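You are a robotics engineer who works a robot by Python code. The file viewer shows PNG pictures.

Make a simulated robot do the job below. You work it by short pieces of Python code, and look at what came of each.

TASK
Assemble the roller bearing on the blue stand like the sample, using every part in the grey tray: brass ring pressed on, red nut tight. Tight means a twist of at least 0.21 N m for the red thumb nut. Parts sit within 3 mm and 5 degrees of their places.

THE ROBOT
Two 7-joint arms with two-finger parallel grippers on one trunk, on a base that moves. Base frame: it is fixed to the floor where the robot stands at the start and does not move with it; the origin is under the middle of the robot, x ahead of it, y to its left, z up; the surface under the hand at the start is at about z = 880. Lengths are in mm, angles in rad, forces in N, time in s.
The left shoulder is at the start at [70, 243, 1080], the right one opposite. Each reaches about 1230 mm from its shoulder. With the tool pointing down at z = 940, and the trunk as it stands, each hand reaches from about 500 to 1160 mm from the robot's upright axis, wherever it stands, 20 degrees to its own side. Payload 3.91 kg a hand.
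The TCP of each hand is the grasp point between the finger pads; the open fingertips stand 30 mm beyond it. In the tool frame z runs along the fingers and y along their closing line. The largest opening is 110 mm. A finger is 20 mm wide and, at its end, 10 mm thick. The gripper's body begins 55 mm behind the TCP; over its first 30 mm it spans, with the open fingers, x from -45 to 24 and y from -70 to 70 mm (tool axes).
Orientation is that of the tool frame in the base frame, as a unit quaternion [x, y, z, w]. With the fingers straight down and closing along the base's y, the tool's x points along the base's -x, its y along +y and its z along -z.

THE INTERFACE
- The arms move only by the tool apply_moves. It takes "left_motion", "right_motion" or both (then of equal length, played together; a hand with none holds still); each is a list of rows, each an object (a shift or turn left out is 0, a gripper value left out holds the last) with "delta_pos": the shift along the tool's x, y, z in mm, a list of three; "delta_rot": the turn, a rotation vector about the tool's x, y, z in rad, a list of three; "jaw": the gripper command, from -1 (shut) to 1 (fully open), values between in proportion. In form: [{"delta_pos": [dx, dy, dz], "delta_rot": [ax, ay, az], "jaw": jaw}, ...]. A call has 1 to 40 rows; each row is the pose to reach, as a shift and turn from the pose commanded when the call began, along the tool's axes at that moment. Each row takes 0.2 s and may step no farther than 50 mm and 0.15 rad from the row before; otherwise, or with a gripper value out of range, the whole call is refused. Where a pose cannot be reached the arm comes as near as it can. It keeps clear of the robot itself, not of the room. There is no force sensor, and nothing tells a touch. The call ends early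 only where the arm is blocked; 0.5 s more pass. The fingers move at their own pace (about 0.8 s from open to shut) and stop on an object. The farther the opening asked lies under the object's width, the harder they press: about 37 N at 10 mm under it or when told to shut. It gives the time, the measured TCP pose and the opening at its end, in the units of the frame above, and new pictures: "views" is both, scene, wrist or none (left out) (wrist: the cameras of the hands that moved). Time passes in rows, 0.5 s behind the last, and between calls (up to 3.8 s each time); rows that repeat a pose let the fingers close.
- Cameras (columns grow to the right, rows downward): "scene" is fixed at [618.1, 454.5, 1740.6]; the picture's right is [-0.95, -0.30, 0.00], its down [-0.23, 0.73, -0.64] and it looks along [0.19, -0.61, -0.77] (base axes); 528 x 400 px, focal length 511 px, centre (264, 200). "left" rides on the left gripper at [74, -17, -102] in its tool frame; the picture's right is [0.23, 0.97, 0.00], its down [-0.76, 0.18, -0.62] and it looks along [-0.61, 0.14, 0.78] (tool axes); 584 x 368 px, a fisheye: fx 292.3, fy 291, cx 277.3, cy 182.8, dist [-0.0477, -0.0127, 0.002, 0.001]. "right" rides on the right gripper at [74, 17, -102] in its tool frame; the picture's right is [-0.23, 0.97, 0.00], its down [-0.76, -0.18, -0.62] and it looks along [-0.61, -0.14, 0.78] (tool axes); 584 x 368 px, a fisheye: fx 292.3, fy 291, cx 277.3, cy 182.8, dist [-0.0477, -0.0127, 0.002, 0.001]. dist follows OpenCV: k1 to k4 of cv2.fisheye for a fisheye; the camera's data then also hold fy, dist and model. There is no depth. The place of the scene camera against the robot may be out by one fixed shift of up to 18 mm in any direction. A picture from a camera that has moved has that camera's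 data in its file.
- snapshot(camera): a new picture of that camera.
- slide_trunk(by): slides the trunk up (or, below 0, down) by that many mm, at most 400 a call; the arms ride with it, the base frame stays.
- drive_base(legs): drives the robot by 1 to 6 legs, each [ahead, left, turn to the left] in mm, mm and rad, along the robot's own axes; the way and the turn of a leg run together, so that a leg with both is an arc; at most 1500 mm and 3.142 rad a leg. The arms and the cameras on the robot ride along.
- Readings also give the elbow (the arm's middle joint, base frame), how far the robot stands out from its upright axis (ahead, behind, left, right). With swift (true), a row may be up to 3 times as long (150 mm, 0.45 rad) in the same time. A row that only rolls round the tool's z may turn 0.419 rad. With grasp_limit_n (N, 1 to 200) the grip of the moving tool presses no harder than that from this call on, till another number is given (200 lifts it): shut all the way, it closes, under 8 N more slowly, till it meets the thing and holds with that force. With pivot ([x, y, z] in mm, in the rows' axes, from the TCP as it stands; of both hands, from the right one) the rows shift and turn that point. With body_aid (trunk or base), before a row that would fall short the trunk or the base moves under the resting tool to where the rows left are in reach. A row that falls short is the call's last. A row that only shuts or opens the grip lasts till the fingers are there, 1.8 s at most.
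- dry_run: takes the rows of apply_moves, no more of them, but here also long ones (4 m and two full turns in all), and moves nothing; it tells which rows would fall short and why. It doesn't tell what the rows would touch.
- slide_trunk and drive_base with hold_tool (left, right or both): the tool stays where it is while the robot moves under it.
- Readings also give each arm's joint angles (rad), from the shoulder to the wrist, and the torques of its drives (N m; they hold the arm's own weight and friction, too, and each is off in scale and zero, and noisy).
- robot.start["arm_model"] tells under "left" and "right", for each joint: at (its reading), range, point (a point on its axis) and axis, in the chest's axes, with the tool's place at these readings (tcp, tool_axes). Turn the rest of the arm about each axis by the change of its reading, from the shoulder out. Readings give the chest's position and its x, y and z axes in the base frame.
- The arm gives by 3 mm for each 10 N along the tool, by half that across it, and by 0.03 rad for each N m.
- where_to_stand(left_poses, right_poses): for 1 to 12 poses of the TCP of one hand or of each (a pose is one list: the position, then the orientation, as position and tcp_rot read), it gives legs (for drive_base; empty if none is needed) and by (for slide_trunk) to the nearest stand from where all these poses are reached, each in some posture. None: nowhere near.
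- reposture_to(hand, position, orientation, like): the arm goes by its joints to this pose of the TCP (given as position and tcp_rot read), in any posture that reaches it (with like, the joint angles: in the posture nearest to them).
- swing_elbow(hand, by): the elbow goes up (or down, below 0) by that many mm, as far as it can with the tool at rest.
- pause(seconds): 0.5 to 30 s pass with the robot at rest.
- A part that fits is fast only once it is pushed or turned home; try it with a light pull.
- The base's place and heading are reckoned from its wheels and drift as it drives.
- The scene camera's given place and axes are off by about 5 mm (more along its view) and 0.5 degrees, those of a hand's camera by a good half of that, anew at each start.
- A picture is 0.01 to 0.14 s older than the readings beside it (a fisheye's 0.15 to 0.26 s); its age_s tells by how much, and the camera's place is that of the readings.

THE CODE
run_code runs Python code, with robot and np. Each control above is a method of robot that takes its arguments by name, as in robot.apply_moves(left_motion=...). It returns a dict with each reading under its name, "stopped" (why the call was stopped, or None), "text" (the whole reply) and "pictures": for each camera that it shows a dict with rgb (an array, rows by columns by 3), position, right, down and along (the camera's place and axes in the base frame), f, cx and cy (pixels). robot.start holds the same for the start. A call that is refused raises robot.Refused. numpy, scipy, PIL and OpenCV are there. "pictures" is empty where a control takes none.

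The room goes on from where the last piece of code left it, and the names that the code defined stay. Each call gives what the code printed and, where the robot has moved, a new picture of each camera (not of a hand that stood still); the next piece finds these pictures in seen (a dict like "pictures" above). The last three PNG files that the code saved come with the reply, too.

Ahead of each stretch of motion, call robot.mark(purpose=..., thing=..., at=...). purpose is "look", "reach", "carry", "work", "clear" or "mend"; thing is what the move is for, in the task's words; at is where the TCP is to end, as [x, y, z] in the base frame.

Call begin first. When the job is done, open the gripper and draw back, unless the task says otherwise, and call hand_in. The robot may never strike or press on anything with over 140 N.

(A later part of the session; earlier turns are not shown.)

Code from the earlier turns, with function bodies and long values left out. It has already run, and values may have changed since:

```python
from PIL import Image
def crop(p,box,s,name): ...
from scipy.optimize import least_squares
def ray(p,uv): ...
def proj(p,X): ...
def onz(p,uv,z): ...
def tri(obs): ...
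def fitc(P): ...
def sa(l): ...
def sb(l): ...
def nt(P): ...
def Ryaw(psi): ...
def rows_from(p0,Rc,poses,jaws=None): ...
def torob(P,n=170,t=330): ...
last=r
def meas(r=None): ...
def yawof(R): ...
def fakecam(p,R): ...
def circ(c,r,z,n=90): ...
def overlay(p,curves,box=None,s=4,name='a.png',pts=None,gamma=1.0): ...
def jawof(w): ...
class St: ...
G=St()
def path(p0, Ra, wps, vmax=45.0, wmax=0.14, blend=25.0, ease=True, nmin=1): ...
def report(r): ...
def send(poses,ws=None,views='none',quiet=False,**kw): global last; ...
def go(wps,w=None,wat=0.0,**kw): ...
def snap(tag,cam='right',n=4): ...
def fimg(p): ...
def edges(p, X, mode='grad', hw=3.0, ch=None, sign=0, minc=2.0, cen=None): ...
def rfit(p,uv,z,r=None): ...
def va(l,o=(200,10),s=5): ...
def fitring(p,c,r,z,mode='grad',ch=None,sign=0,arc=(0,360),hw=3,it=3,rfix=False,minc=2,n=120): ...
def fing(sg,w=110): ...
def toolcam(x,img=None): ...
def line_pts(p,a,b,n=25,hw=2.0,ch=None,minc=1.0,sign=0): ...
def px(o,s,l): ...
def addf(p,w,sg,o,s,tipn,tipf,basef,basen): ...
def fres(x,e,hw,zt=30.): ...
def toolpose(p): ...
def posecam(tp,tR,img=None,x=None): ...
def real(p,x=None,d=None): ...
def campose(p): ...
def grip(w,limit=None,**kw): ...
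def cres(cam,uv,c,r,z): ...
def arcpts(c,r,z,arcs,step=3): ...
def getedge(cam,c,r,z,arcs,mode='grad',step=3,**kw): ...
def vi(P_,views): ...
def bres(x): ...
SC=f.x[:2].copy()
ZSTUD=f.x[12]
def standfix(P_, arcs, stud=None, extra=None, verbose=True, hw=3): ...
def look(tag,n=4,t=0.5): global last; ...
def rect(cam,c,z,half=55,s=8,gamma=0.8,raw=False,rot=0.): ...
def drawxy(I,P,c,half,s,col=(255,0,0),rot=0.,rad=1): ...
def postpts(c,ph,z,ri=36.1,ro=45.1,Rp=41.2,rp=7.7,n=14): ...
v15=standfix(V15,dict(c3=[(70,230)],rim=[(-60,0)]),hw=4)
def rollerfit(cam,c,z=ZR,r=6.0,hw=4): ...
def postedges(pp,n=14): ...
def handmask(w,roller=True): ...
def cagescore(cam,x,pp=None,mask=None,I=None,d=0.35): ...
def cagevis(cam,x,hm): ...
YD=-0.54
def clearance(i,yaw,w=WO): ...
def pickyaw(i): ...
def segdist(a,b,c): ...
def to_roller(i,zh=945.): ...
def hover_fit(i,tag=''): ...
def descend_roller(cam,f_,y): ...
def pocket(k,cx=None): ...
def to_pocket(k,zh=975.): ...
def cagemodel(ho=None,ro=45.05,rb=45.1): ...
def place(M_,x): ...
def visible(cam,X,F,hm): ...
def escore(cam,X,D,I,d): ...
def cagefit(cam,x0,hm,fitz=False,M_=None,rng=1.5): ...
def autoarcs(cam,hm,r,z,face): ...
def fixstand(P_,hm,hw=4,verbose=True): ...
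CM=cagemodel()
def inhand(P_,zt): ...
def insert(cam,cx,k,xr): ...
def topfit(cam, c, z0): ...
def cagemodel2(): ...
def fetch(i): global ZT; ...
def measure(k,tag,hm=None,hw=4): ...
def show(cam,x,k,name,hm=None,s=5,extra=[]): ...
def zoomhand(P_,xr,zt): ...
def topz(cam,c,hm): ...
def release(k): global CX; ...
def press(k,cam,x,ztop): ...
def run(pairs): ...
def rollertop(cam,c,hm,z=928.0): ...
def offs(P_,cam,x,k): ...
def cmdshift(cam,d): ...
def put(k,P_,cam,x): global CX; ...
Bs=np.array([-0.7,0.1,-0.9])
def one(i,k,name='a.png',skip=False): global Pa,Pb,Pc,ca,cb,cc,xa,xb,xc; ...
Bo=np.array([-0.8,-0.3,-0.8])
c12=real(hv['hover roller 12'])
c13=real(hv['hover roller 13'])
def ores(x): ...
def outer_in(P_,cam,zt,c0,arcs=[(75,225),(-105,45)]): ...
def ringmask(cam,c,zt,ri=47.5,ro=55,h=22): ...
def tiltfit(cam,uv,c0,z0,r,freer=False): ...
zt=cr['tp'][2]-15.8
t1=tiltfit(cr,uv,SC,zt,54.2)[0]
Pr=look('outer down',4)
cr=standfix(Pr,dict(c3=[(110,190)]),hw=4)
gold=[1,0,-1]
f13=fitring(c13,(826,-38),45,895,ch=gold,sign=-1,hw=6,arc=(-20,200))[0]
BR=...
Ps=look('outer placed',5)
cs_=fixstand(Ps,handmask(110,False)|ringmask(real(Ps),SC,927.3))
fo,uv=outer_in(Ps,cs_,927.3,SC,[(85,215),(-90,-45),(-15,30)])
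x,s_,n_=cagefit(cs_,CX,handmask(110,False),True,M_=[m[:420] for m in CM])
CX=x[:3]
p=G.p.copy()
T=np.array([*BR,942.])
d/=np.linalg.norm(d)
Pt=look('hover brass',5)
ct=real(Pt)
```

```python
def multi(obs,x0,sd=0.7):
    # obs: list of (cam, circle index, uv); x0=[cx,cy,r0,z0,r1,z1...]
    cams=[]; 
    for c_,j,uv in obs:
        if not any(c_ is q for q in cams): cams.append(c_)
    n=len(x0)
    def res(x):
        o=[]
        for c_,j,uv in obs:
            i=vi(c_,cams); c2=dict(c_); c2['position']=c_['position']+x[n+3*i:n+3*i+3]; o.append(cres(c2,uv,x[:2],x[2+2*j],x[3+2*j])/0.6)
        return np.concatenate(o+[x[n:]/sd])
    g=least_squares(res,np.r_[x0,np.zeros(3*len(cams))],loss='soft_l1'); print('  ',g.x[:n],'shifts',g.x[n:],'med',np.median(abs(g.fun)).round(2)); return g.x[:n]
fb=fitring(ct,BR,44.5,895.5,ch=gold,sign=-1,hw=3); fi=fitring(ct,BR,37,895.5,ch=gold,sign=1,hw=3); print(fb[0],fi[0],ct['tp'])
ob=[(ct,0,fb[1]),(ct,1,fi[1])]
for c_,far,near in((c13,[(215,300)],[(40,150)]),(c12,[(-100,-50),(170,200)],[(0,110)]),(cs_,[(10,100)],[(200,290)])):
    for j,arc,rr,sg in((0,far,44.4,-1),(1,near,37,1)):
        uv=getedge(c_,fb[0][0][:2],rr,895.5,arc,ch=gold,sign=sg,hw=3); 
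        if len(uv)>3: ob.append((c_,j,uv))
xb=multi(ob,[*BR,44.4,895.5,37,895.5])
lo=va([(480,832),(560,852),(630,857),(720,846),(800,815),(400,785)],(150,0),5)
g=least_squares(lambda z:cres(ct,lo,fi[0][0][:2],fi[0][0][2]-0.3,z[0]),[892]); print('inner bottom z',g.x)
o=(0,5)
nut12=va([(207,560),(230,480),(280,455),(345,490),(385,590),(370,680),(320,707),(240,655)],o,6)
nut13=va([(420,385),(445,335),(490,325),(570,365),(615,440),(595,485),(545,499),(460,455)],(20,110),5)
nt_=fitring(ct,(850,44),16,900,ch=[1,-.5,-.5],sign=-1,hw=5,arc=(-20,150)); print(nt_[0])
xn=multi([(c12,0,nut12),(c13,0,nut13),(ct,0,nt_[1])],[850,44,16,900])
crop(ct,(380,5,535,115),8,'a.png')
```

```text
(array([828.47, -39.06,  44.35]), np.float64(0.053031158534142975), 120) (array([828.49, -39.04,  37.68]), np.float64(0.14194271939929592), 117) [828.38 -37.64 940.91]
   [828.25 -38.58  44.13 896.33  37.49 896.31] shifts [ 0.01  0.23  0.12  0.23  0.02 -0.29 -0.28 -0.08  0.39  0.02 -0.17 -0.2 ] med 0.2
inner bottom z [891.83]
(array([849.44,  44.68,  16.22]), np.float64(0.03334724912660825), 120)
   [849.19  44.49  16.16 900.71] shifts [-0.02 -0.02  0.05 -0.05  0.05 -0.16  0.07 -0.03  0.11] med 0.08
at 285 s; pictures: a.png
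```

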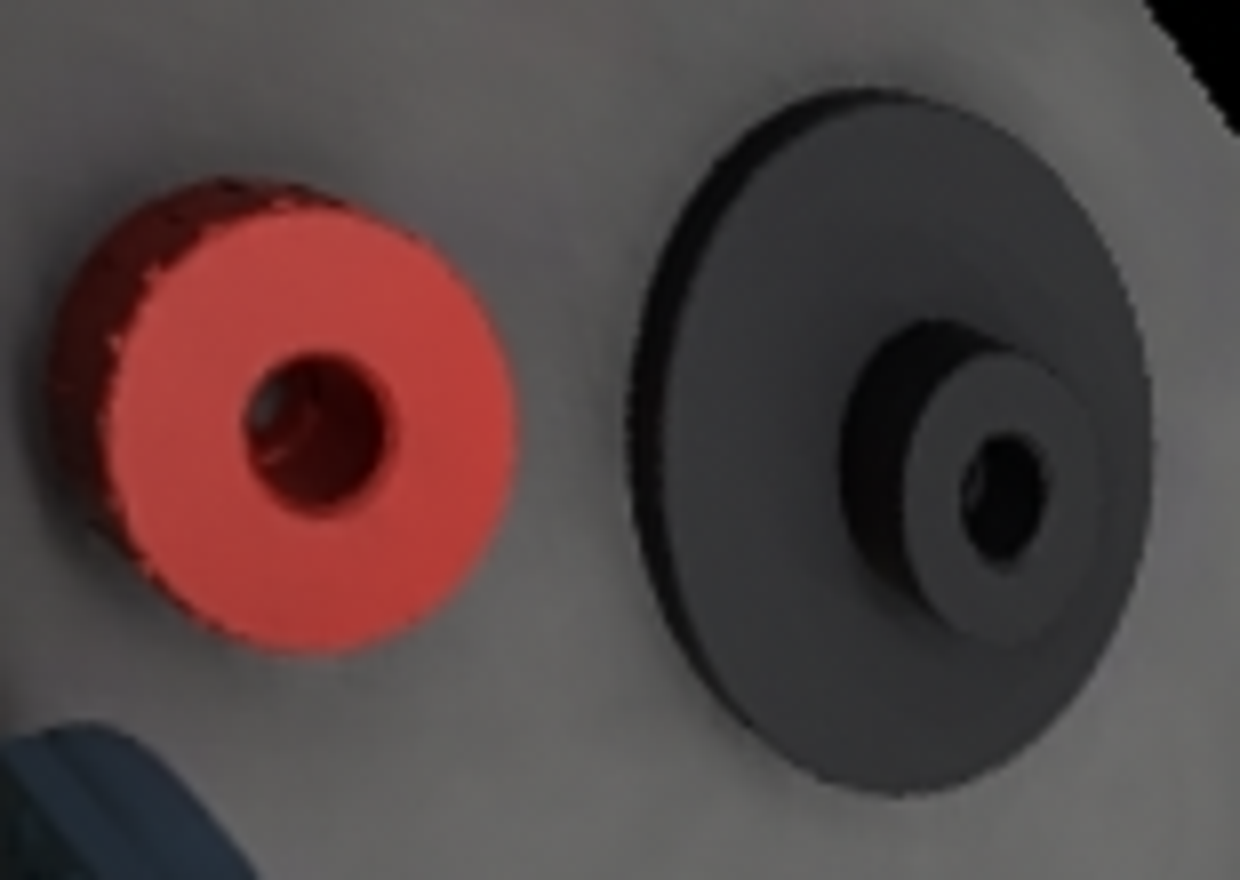

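```python
NUT=xn[:2].copy()
T=np.array([829.0,-39.1,922.7]); p=G.p.copy()
send([(p+(T-p)*[1,1,f_],G.R) for f_ in(.2,.5,.8,1)],quiet=True)
Pu=look('at brass',4); cu=real(Pu); report(last)
fb=fitring(cu,xb[:2],44.13,896.3,ch=gold,sign=-1,hw=4); tb=tiltfit(cu,fb[1],xb[:2],896.3,44.13)[0]; print(fb[0],tb*[1,1,1,1e3,1e3],cu['tp'],cu['tR'].T@(tb[:3]-cu['tp']))
```

```text
t 286.9 stopped None pos [826.6 -38.5 922.4] err [-2.4  0.6 -0.3] yaw -0.538 rot err mrad [3.  3.3 1.5] w 103.1
   q [1.705, 0.771, -1.649, 2.122, -1.487, 1.529, -1.569] tau [46.31, -3.4, 13.05, -2.31, 0.26, 0.24, 0.15] chest z 1080.1
(array([828.14, -39.42,  44.39]), np.float64(0.055377806716425226), 120) [827.85 -39.1  897.21   5.4    1.53] [827.04 -39.28 922.39] [-0.7   0.53 25.18]
at 287 s; pictures: scene, right
```

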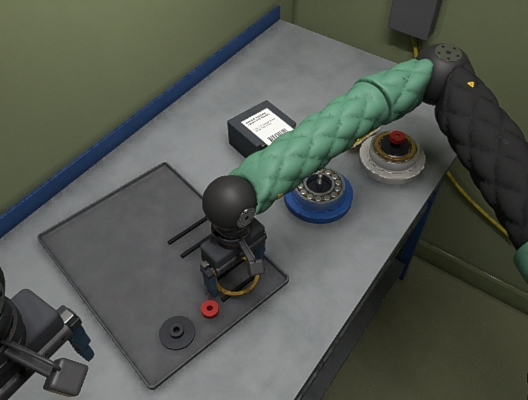

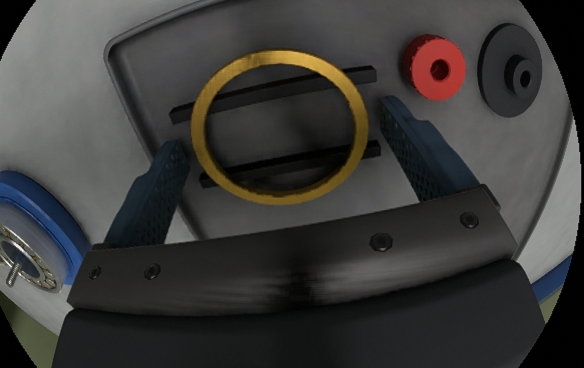

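```python
grip(0,limit=20)
robot.mark(purpose='carry',thing='brass ring',at=[*map(float,SC),958.])
p=G.p.copy(); T=np.array([*SC,963.]); d=(T-p)[:2]; d/=np.linalg.norm(d)
go([(p+[0,0,45],YD),(np.array([*(SC-d*75),1008.])-Bs,YD),(np.array([*SC,1008.])-Bs,YD),(T-Bs,YD)],blend=12,vmax=38,quiet=True)
Pv=look('brass over stand',5); report(last)
cv_=standfix(Pv,dict(c3=[(100,200)]),hw=4); print(cv_['tp'],real(Pv)['tp'])
zt=cv_['tp'][2]-25.6
fb=fitring(cv_,SC,44.2,zt,ch=gold,sign=-1,hw=4); tb=tiltfit(cv_,fb[1],SC,zt,44.25)[0]; print(fb[0],tb*[1,1,1,1e3,1e3],cv_['tR'].T@(tb[:3]-cv_['tp']))
fo,uv=outer_in(Pv,cv_,927.8,SC,[(85,215),(-90,-45),(-15,30)]); to=tiltfit(cv_,uv,SC,927.3,54.2)[0]; print('outer',fo[0],to*[1,1,1,1e3,1e3],SC)
overlay(cv_,[circ(SC,4,ZSTUD)],(150,0,420,220),5,'a.png',gamma=0.8,pts=np.vstack([fb[1][::3],uv[::2]]))
```

```text
t 288.4 stopped None pos [826.1 -38.5 922. ] err [-2.9  0.6 -0.7] yaw -0.537 rot err mrad [ 1.9 -0.5  3.5] w 86.2
   q [1.717, 0.771, -1.663, 2.126, -1.485, 1.518, -1.569] tau [45.42, -3.61, 12.64, -2.4, 0.55, 0.33, 0.14] chest z 1079.9
t 292.4 stopped None pos [ 726.  -284.   962.5] err [-1.35  0.87 -1.4 ] yaw -0.537 rot err mrad [ 1.9 -0.5  3.5] w 86.2
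   q [1.754, 1.253, -1.618, 2.154, -1.457, 1.639, -2.012] tau [33.32, -8.11, 12.72, -3.59, 0.32, 0.34, 0.02] chest z 1079.9
  standfix [ 0.87  0.62  0.01  0.17 -0.21  0.  ] n [34] med 0.12
[ 727.9  -282.86  962.2 ] [ 727.03 -283.49  962.19]
(array([ 729.07, -283.63,   44.43]), np.float64(0.08512531960867165), 117) [ 728.85 -283.47  937.05   -1.63   -1.19] [-1.15 -0.11 25.15]
outer [ 727.47 -285.44   54.88] [ 726.81 -281.85  931.92  120.69    0.72] [ 726.65 -284.77]
at 292 s; pictures: scene, right, a.png
```

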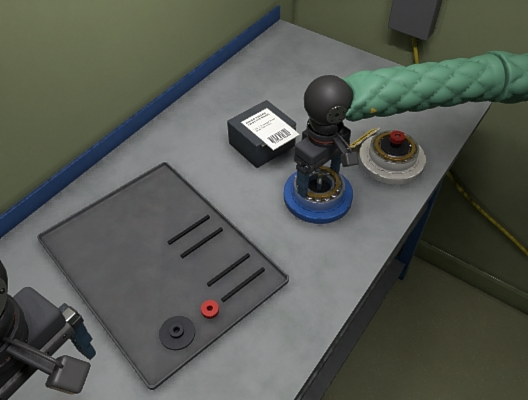

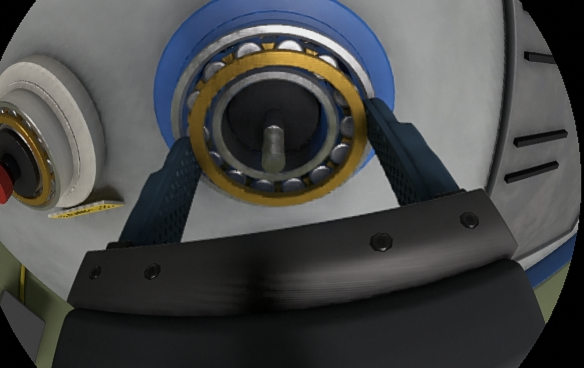

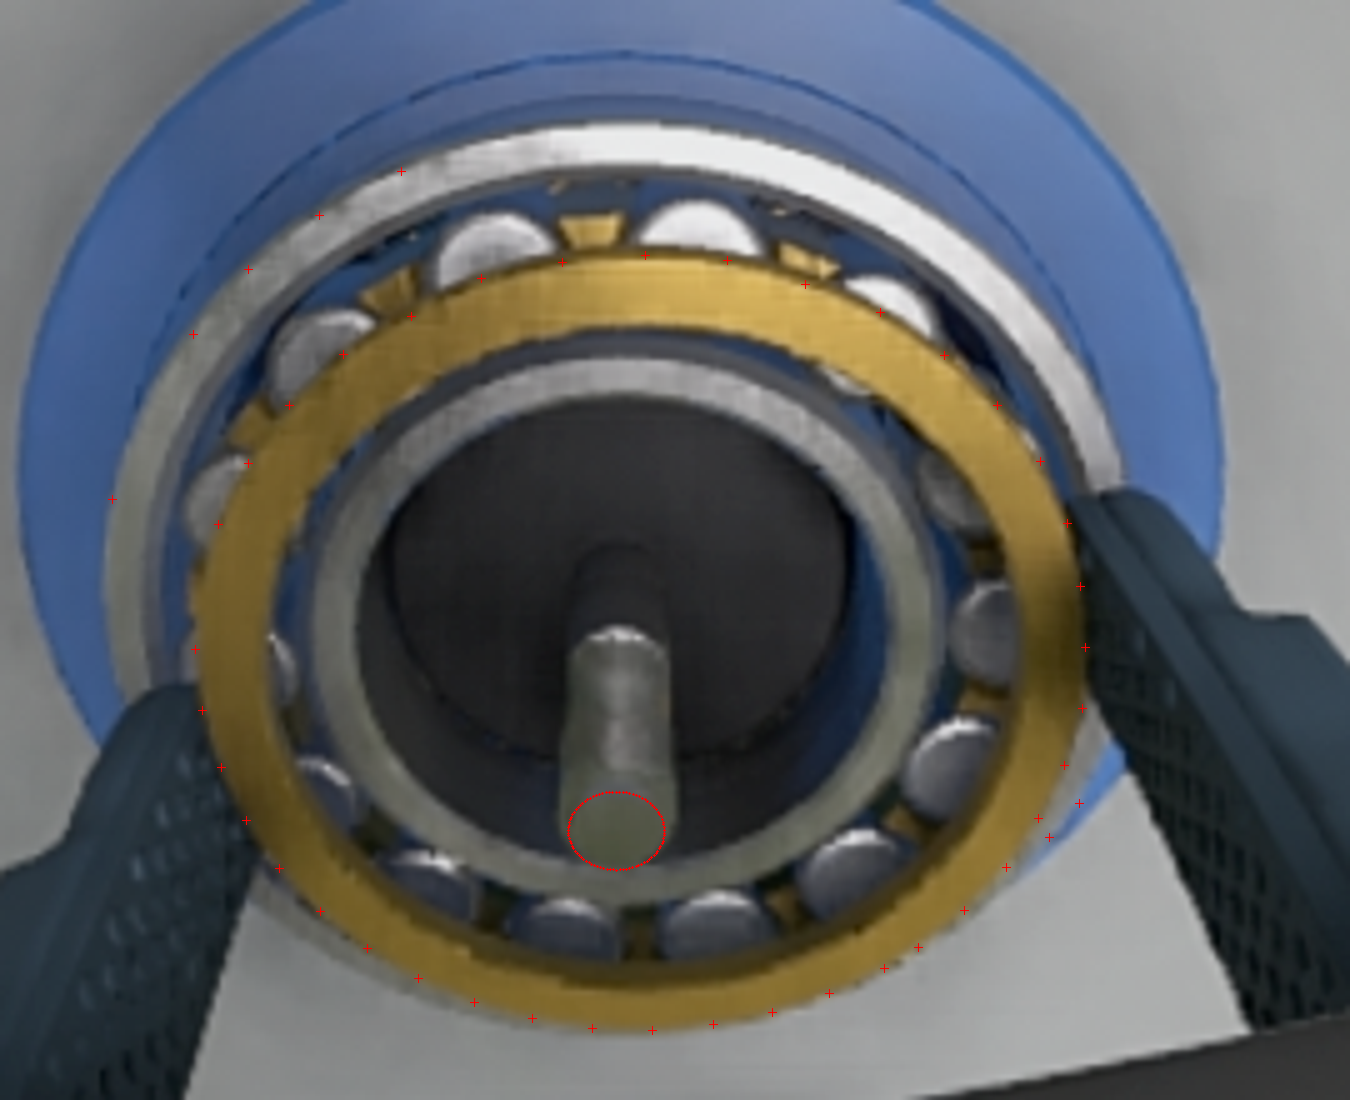

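```python
def brassfit(cam,zt,c0=None,r=44.25):
    fb=fitring(cam,SC if c0 is None else c0,r,zt,ch=gold,sign=-1,hw=4,arc=(-100,60)); 
    uv=getedge(cam,fb[0][0][:2],fb[0][0][2],zt,[(0,360)],ch=gold,sign=-1,hw=1.6)
    return tiltfit(cam,uv,fb[0][0],zt,r)[0],uv
def bearing(P_,hm=None):
    cam=standfix(P_,dict(c3=[(100,200)]),hw=4,verbose=False)
    uo=getedge(cam,SC,54.2,927.8,[(75,220)],ch=[.5,.5,-1],sign=-1,hw=3,minc=3); ui=getedge(cam,SC,27.4,927.3,[(90,210)],sign=1,hw=3,minc=3)
    print('  tp',cam['tp'],'-cmd',cam['tp']-G.p,'outer',rfit(cam,uo,927.8)[0]-[*SC,0],'inner',rfit(cam,ui,927.3)[0]-[*SC,0])
    return cam
s_=cmdshift(cv_,np.array([-2.25,-1.1])); print(s_)
send([(G.p+[s_[0]*.6,s_[1]*.6,-0.8],G.R),(G.p+[s_[0],s_[1],-2.6],G.R)],quiet=True)
Pv=look('brass low',5); cv_=bearing(Pv)
tb,uv=brassfit(cv_,cv_['tp'][2]-25.2); print(tb[:2]-SC,tb[2],tb[3:]*1e3)
overlay(cv_,[circ(SC,4,ZSTUD)],(150,0,420,220),5,'a.png',gamma=0.8,pts=uv[::3])
```

```text
[-1.25  0.43]
  tp [ 726.22 -282.89  960.08] -cmd [ 0.12  1.55 -1.22] outer [ 0.02  0.66 54.59] inner [ 0.04  0.72 27.18]
[0.48 1.31] 935.0224117501994 [ 2.69 -2.4 ]
at 294 s; pictures: scene, a.png
```

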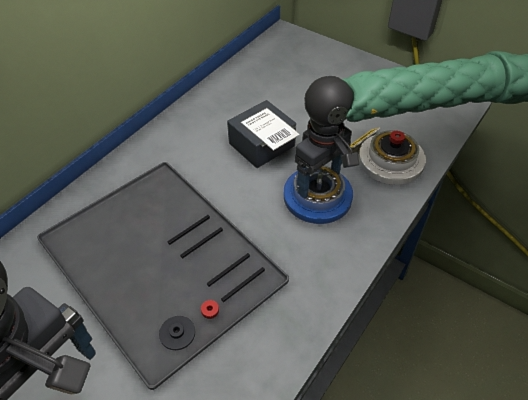

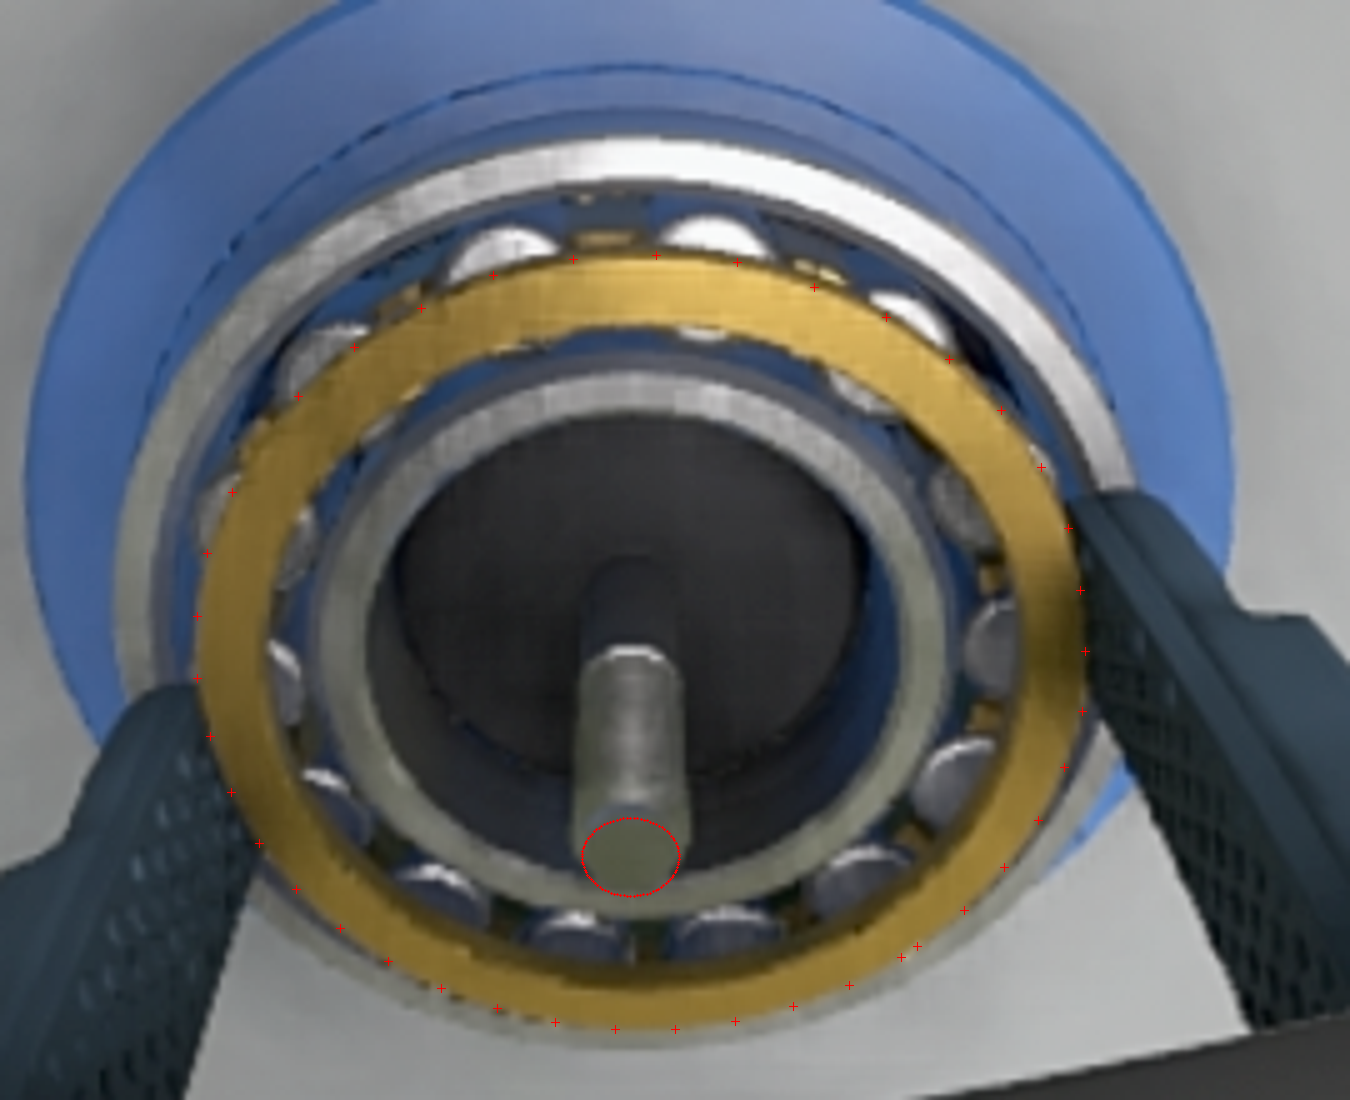

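```python
send([(G.p+[-0.5,-0.8,-0.6],G.R),(G.p+[-0.5,-0.8,-2],G.R),(G.p+[-0.5,-0.8,-3.4],G.R)],quiet=True)
Pv=look('brass set',5); report(last); cv_=bearing(Pv)
tb,uv=brassfit(cv_,cv_['tp'][2]-25.2); print(tb[:2]-SC,tb[2],tb[3:]*1e3,cv_['tR'].T@(tb[:3]-cv_['tp']))
overlay(cv_,[],(150,0,420,220),5,'a.png',gamma=0.8)
```

```text
t 294.8 stopped None pos [ 724.7 -284.8  960. ] err [-0.9   0.44  2.1 ] yaw -0.538 rot err mrad [-0.5 -1.9  1.5] w 86.2
   q [1.749, 1.258, -1.618, 2.157, -1.463, 1.639, -2.014] tau [28.38, -7.27, 10.95, -2.01, 0.5, 0.4, 0.27] chest z 1080.0
  tp [ 725.63 -284.25  959.57] -cmd [0.03 0.99 1.67] outer [-0.11  0.27 54.62] inner [ 0.26  0.54 27.46]
[-0.12 -0.2 ] 934.4909531118768 [-1.59 -2.99] [-1.12 -0.18 25.08]
at 295 s; pictures: scene, a.png
```

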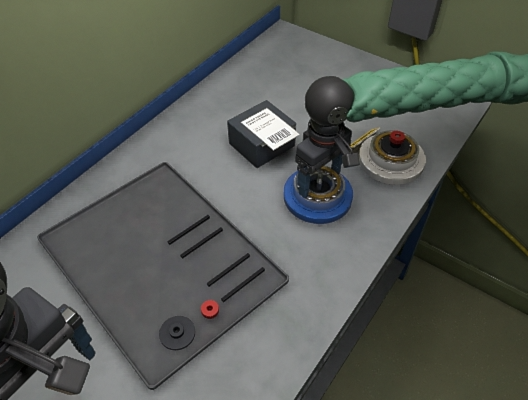

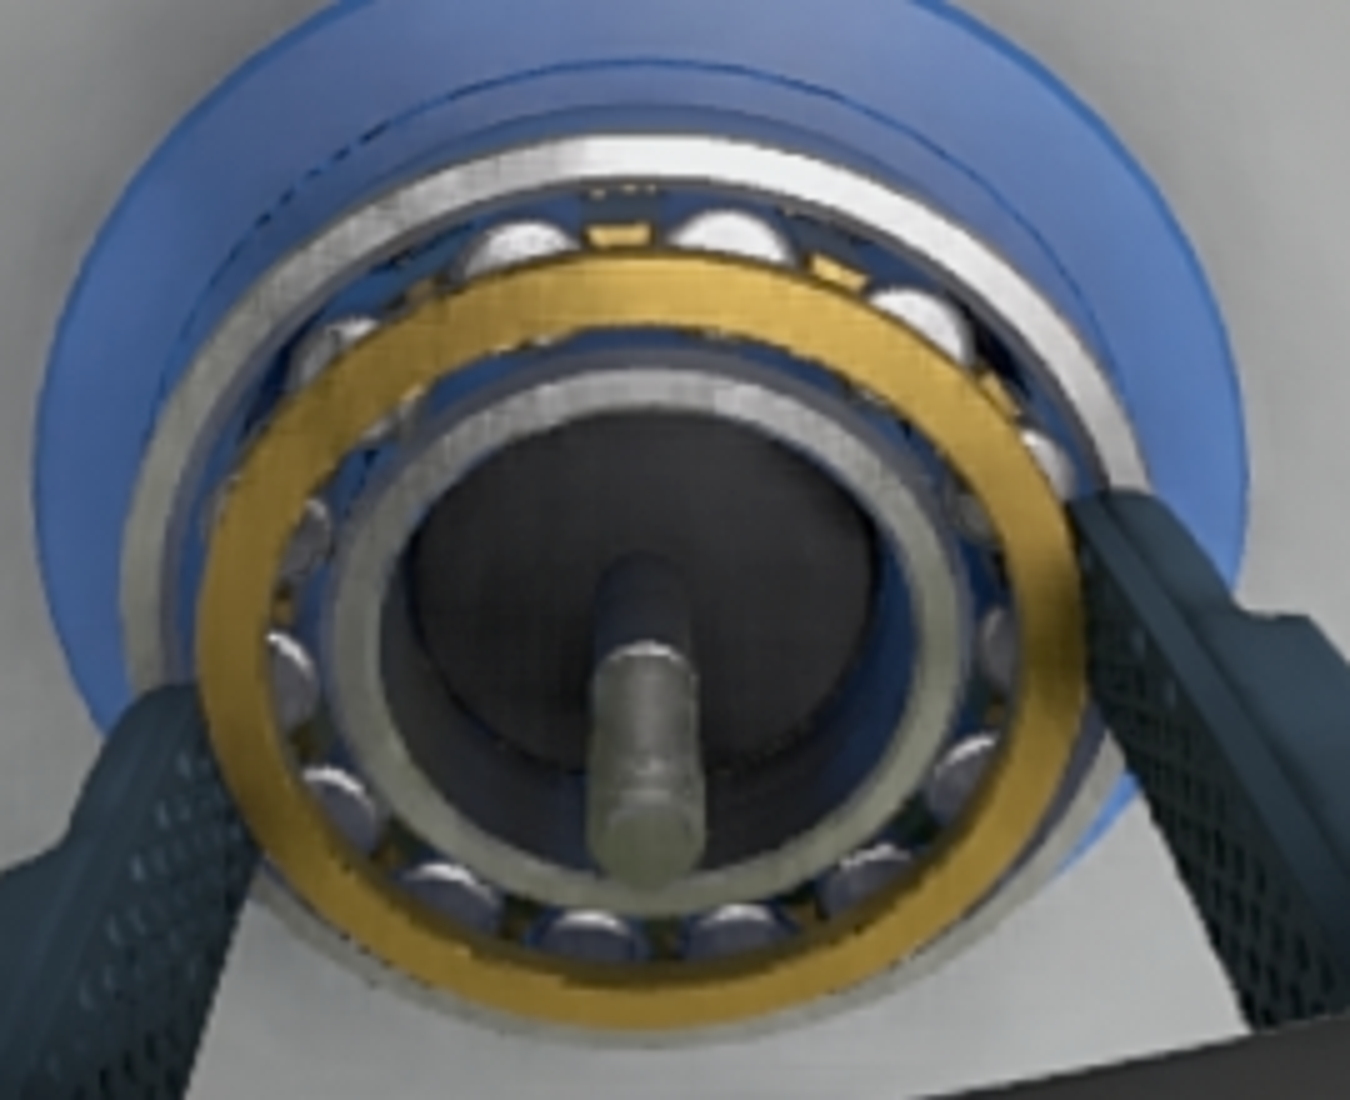

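```python
robot.mark(purpose='work',thing='brass ring',at=[*map(float,SC),960.])
p=G.p.copy()
send([(p+[0,0,2.7],G.R)],quiet=True); grip(97,quiet=True)
p=G.p+[0.9,-0.5,0]
send([(p+[0,0,4],G.R),(p+[0,0,10],G.R),(p+[0,0,10],G.R)],[97,97,73],quiet=True)
Pw_=look('above brass',6); report(last); cw=bearing(Pw_)
def brassz(cam,z0=933.):
    HMb=handmask(73,False); c0=SC.copy(); 
    for it in range(2):
        uo=getedge(cam,c0,44.25,z0,[(85,215),(-80,25)],ch=gold,sign=-1,hw=3.5 if it==0 else 1.6,step=2)
        t=tiltfit(cam,uo,c0,z0,44.25)[0]; c0=t[:2]; z0=t[2]
    return t,uo
tb,uv=brassz(cw); print(tb[:2]-SC,tb[2],tb[3:]*1e3)
overlay(cw,[],(150,0,420,220),5,'a.png',gamma=0.8,pts=uv[::4])
```

```text
t 298.7 stopped None pos [ 724.5 -287.3  969.1] err [-2.   -1.56 -1.5 ] yaw -0.538 rot err mrad [0.  0.  1.5] w 72.7
   q [1.77, 1.257, -1.623, 2.154, -1.449, 1.648, -2.018] tau [31.69, -9.23, 12.51, -2.72, 0.3, 0.18, 0.25] chest z 1080.8
  tp [ 725.51 -285.45  969.92] -cmd [-0.99  0.3  -0.68] outer [-0.24  0.22 54.58] inner [ 0.24  0.62 27.52]
[-0.09 -0.  ] 933.4801728493655 [13.5  -0.81]
at 299 s; pictures: scene, right, a.png
```

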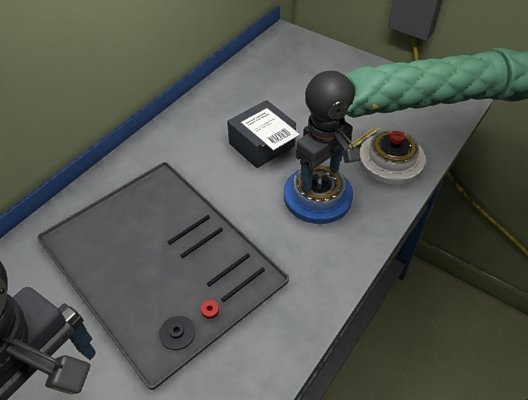

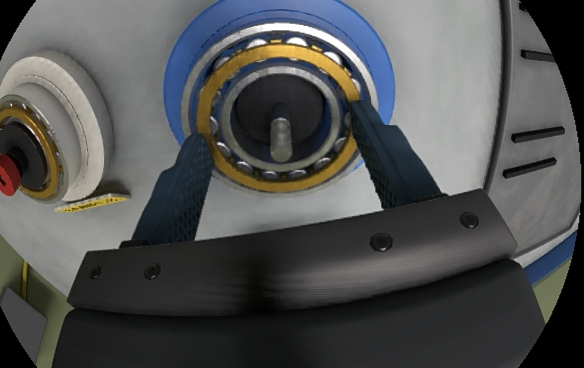

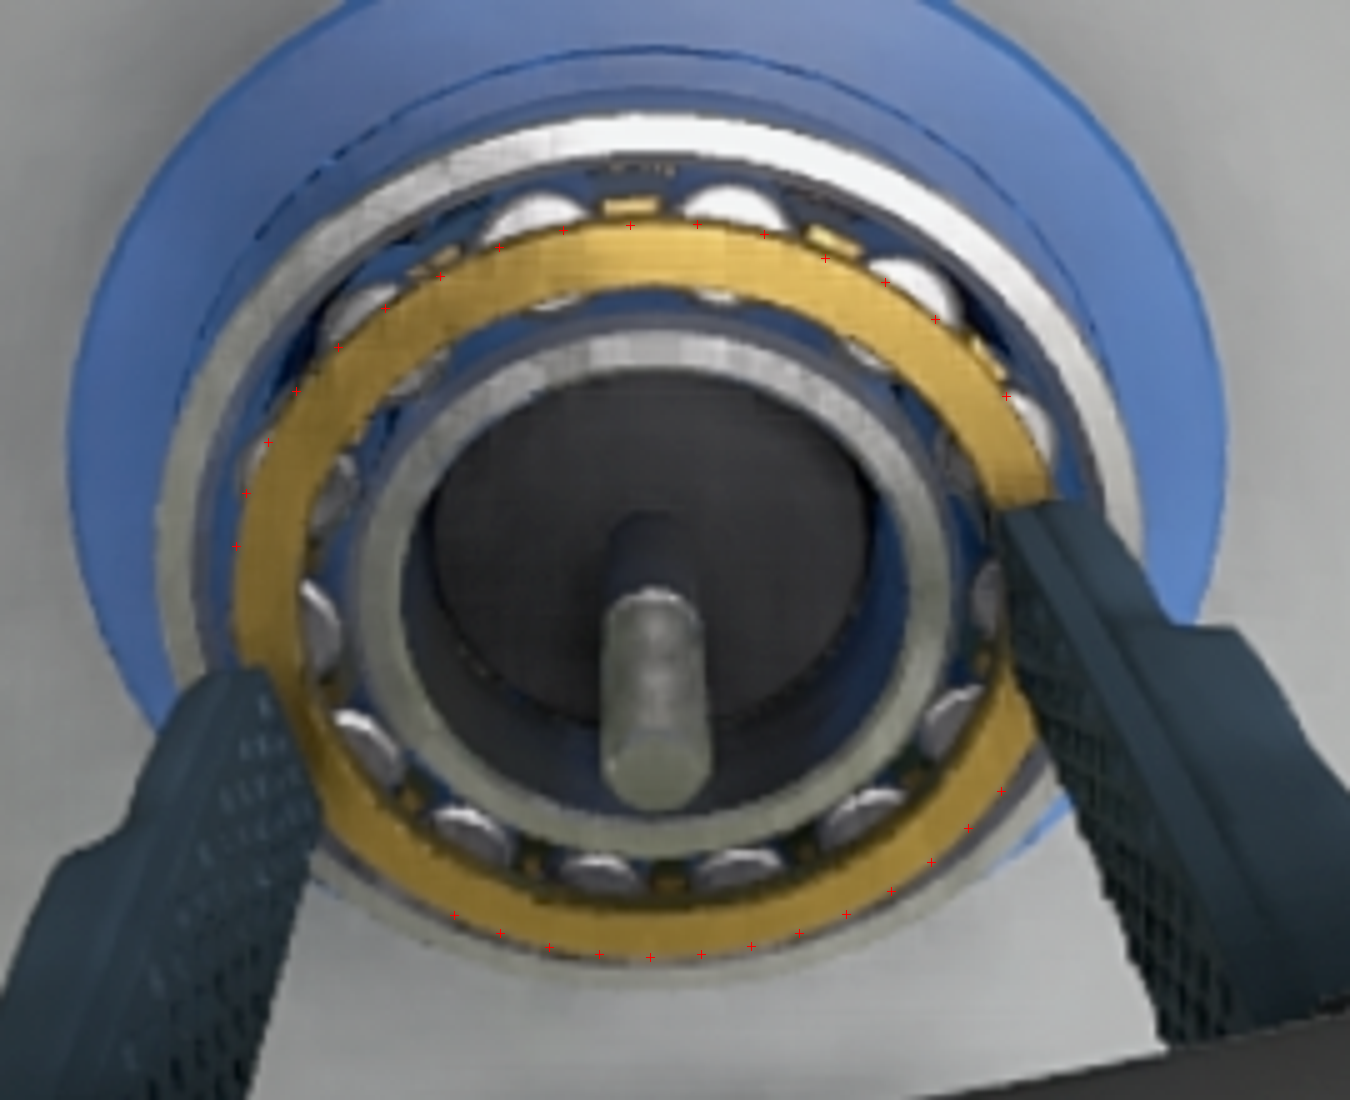

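```python
p0_=G.p+[1.0,0.6,0]; zc=964.5+0.7   # command at first touch
def prs(depth):
    z=zc-depth; n=max(int(np.ceil(abs(G.p[2]-z)/3.0)),1)
    send([(np.array([p0_[0],p0_[1],G.p[2]+(z-G.p[2])*(i+1)/n]),G.R) for i in range(n)],quiet=True)
    P_=look('press %d'%depth,4); report(last); c_=bearing(P_); t,uv=brassz(c_); print('  brass',t[:2]-SC,t[2].round(2),t[3:]*1e3,'tool z',(c_['tR'].T@(t[:3]-c_['tp']))[2].round(2))
    return P_,c_
Pp1,cp1=prs(5)
Pp2,cp2=prs(11)
Image.fromarray(np.vstack([overlay(c_,[],(170,15,400,110),5,None,gamma=0.8) for c_ in(cp1,cp2)])).save('a.png')
```

```text
t 300.2 stopped None pos [ 726.4 -286.   962.8] err [-1.1  -0.86  2.6 ] yaw -0.538 rot err mrad [0.  0.  1.5] w 72.7
   q [1.758, 1.255, -1.625, 2.154, -1.459, 1.639, -2.016] tau [27.08, -9.41, 9.26, -2.54, 0.08, -0.29, 0.25] chest z 1080.4
  tp [ 726.68 -284.29  963.15] -cmd [-0.82  0.86  2.95] outer [-0.18  0.06 54.67] inner [ 0.29  0.45 27.47]
  brass [0.12 0.03] 932.14 [ 6.88 -0.7 ] tool z 31.01
t 301.3 stopped None pos [ 726.4 -286.   962.7] err [-1.1  -0.86  8.5 ] yaw -0.538 rot err mrad [-0.5 -1.9  1.5] w 72.7
   q [1.754, 1.253, -1.625, 2.15, -1.461, 1.637, -2.018] tau [18.36, -11.33, 4.67, -2.16, 0.12, -0.92, 0.12] chest z 1082.1
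  tp [ 726.67 -284.24  962.93] -cmd [-0.83  0.9   8.73] outer [-0.25  0.16 54.58] inner [ 0.19  0.59 27.38]
  brass [0.11 0.07] 932.02 [ 7.22 -1.68] tool z 30.92
at 301 s; pictures: scene, right, a.png
```

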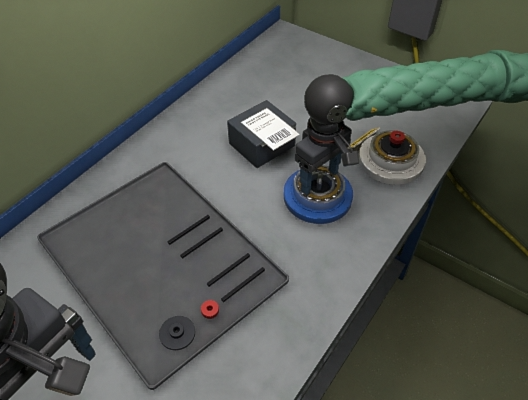

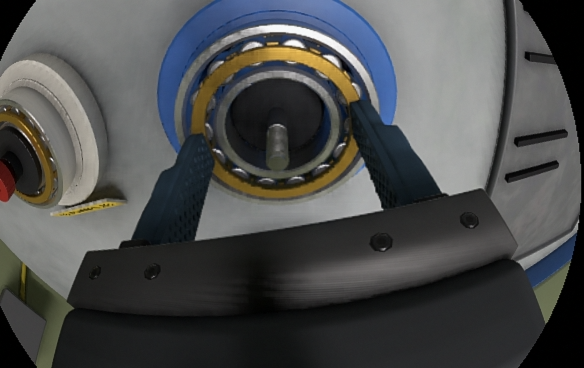

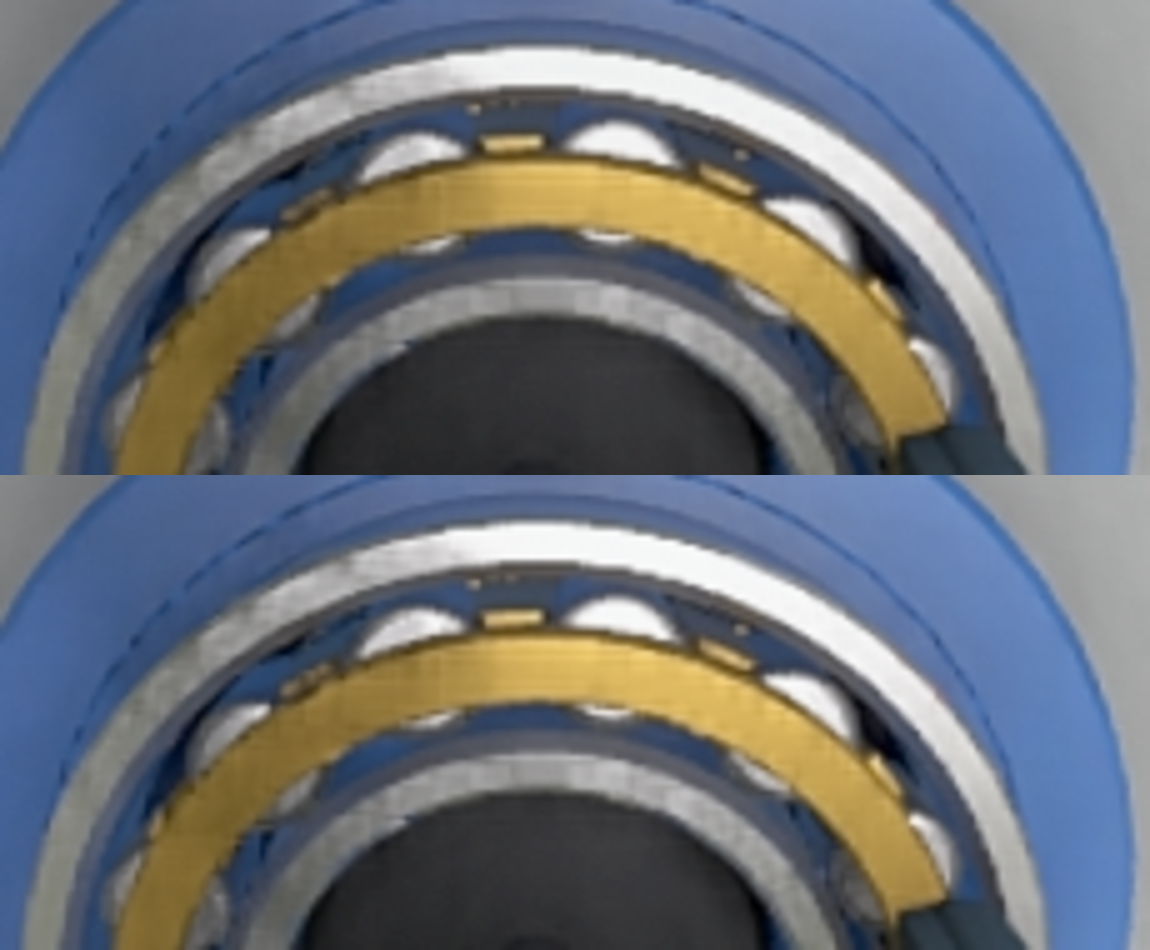

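```python
Pp3,cp3=prs(18)
Image.fromarray(np.vstack([overlay(c_,[],(170,15,400,110),5,None,gamma=0.8) for c_ in(cp2,cp3)])).save('a.png')
```

```text
t 302.7 stopped None pos [ 726.5 -286.   962.7] err [-1.   -0.86 15.5 ] yaw -0.538 rot err mrad [-0.5 -1.9  1.5] w 72.7
   q [1.749, 1.253, -1.623, 2.147, -1.461, 1.637, -2.019] tau [8.41, -11.16, -1.42, -2.41, -0.3, -1.82, 0.22] chest z 1081.8
  tp [ 726.7  -284.23  962.89] -cmd [-0.8   0.92 15.69] outer [-0.24  0.17 54.58] inner [ 0.25  0.59 27.42]
  brass [0.14 0.08] 931.99 [ 7.14 -1.47] tool z 30.9
at 303 s; pictures: scene, a.png
```

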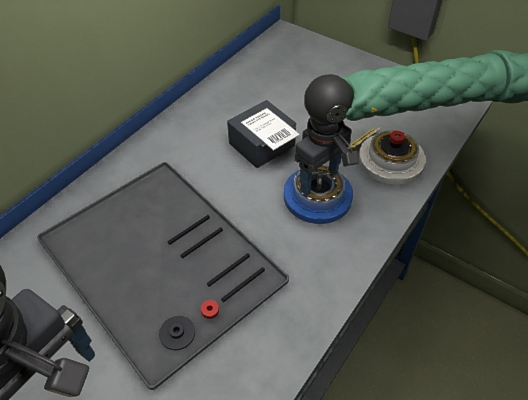

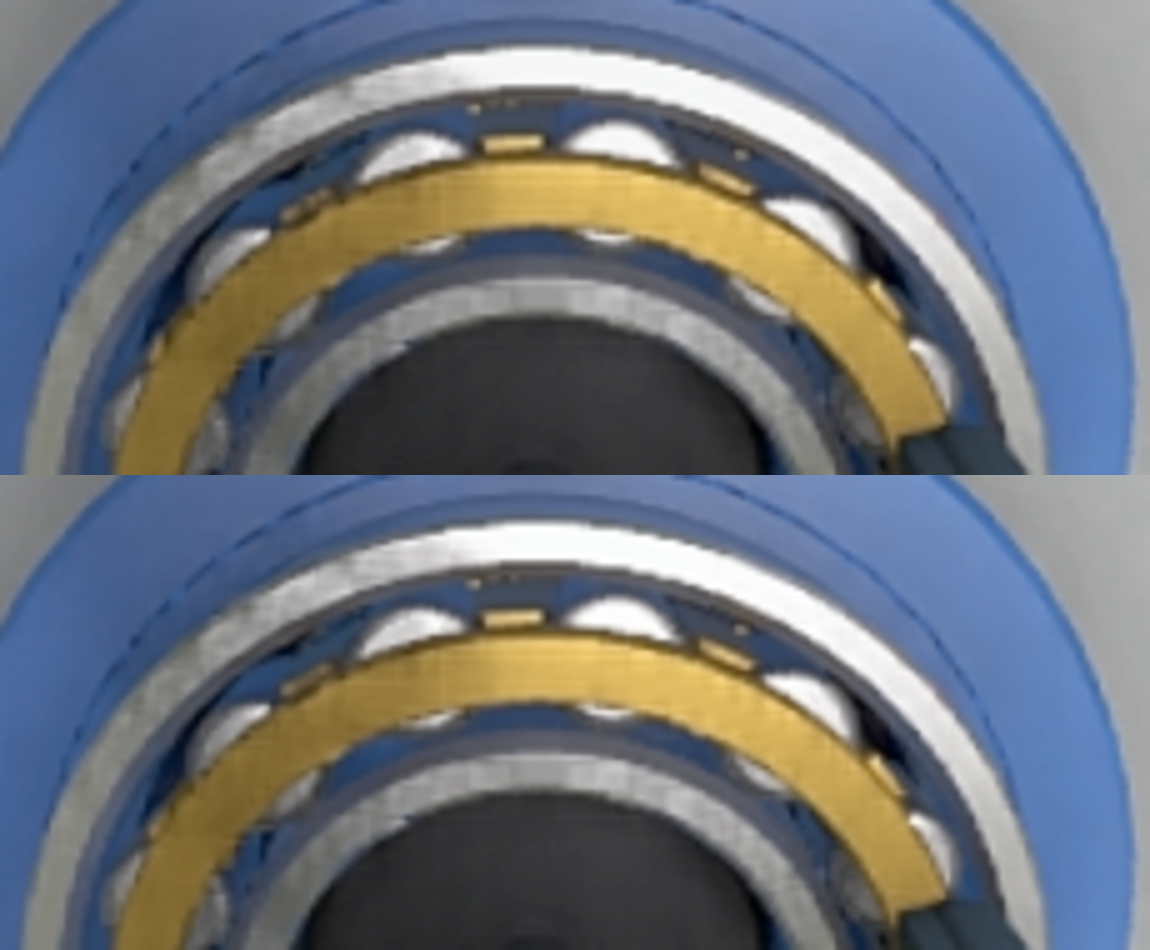

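```python
px_,py_=p0_[0]-0.0,p0_[1]-0.3
def Pz(z): return (np.array([px_,py_,z]),G.R)
send([Pz(z) for z in(952,958,964,968,968)],[None,None,None,None,95],quiet=True)
grip(95,quiet=True)
send([Pz(z) for z in(964,961.5,960.6)],quiet=True)
grip(0,limit=20)
Pg=look('pull 0',5); cg=bearing(Pg); t,uv=brassfit(cg,932.); print('  brass',t[:2]-SC,t[2].round(2),t[3:]*1e3,'tool z',(cg['tR'].T@(t[:3]-cg['tp']))[2].round(2))
if 84<last['right_width']<91:
    send([Pz(z) for z in(962.5,964.5,966)],quiet=True)
    Ph_=look('pull 1',5); report(last); ch_=bearing(Ph_); t,uv=brassfit(ch_,ch_['tp'][2]-28); print('  brass',t[:2]-SC,t[2].round(2),t[3:]*1e3,'tool z',(ch_['tR'].T@(t[:3]-ch_['tp']))[2].round(2))
    overlay(cg,[],(160,10,410,220),5,'a.png',gamma=0.8); overlay(ch_,[],(160,10,410,220),5,'b.png',gamma=0.8)
```

```text
t 306.8 stopped None pos [ 725.7 -284.6  959. ] err [-1.8   0.84 -1.6 ] yaw -0.537 rot err mrad [1.1 3.9 3.5] w 86.2
   q [1.742, 1.258, -1.613, 2.155, -1.464, 1.639, -2.018] tau [30.78, -6.89, 12.33, -2.73, 0.13, -0.14, 0.18] chest z 1081.4
  tp [ 726.11 -284.98  959.41] -cmd [-1.39  0.46 -1.19] outer [ 0.1   0.08 54.51] inner [-0.07  0.62 27.29]
  brass [ 0.06 -0.85] 931.47 [ 1.54 -2.45] tool z 27.93
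t 308.8 stopped None pos [ 725.6 -285.   962.2] err [-1.9   0.44 -3.8 ] yaw -0.537 rot err mrad [2.5 1.4 3.5] w 86.1
   q [1.744, 1.257, -1.609, 2.154, -1.459, 1.644, -2.018] tau [35.62, -6.56, 15.44, -3.39, -0.01, 0.22, 0.18] chest z 1081.3
  tp [ 726.74 -285.34  962.21] -cmd [-0.76  0.1  -3.79] outer [ 0.44 -0.33 54.58] inner [ 0.39  0.18 27.49]
  brass [ 0.69 -1.13] 934.23 [ 2.99 -7.36] tool z 27.97
at 309 s; pictures: scene, right, a.png, b.png
```

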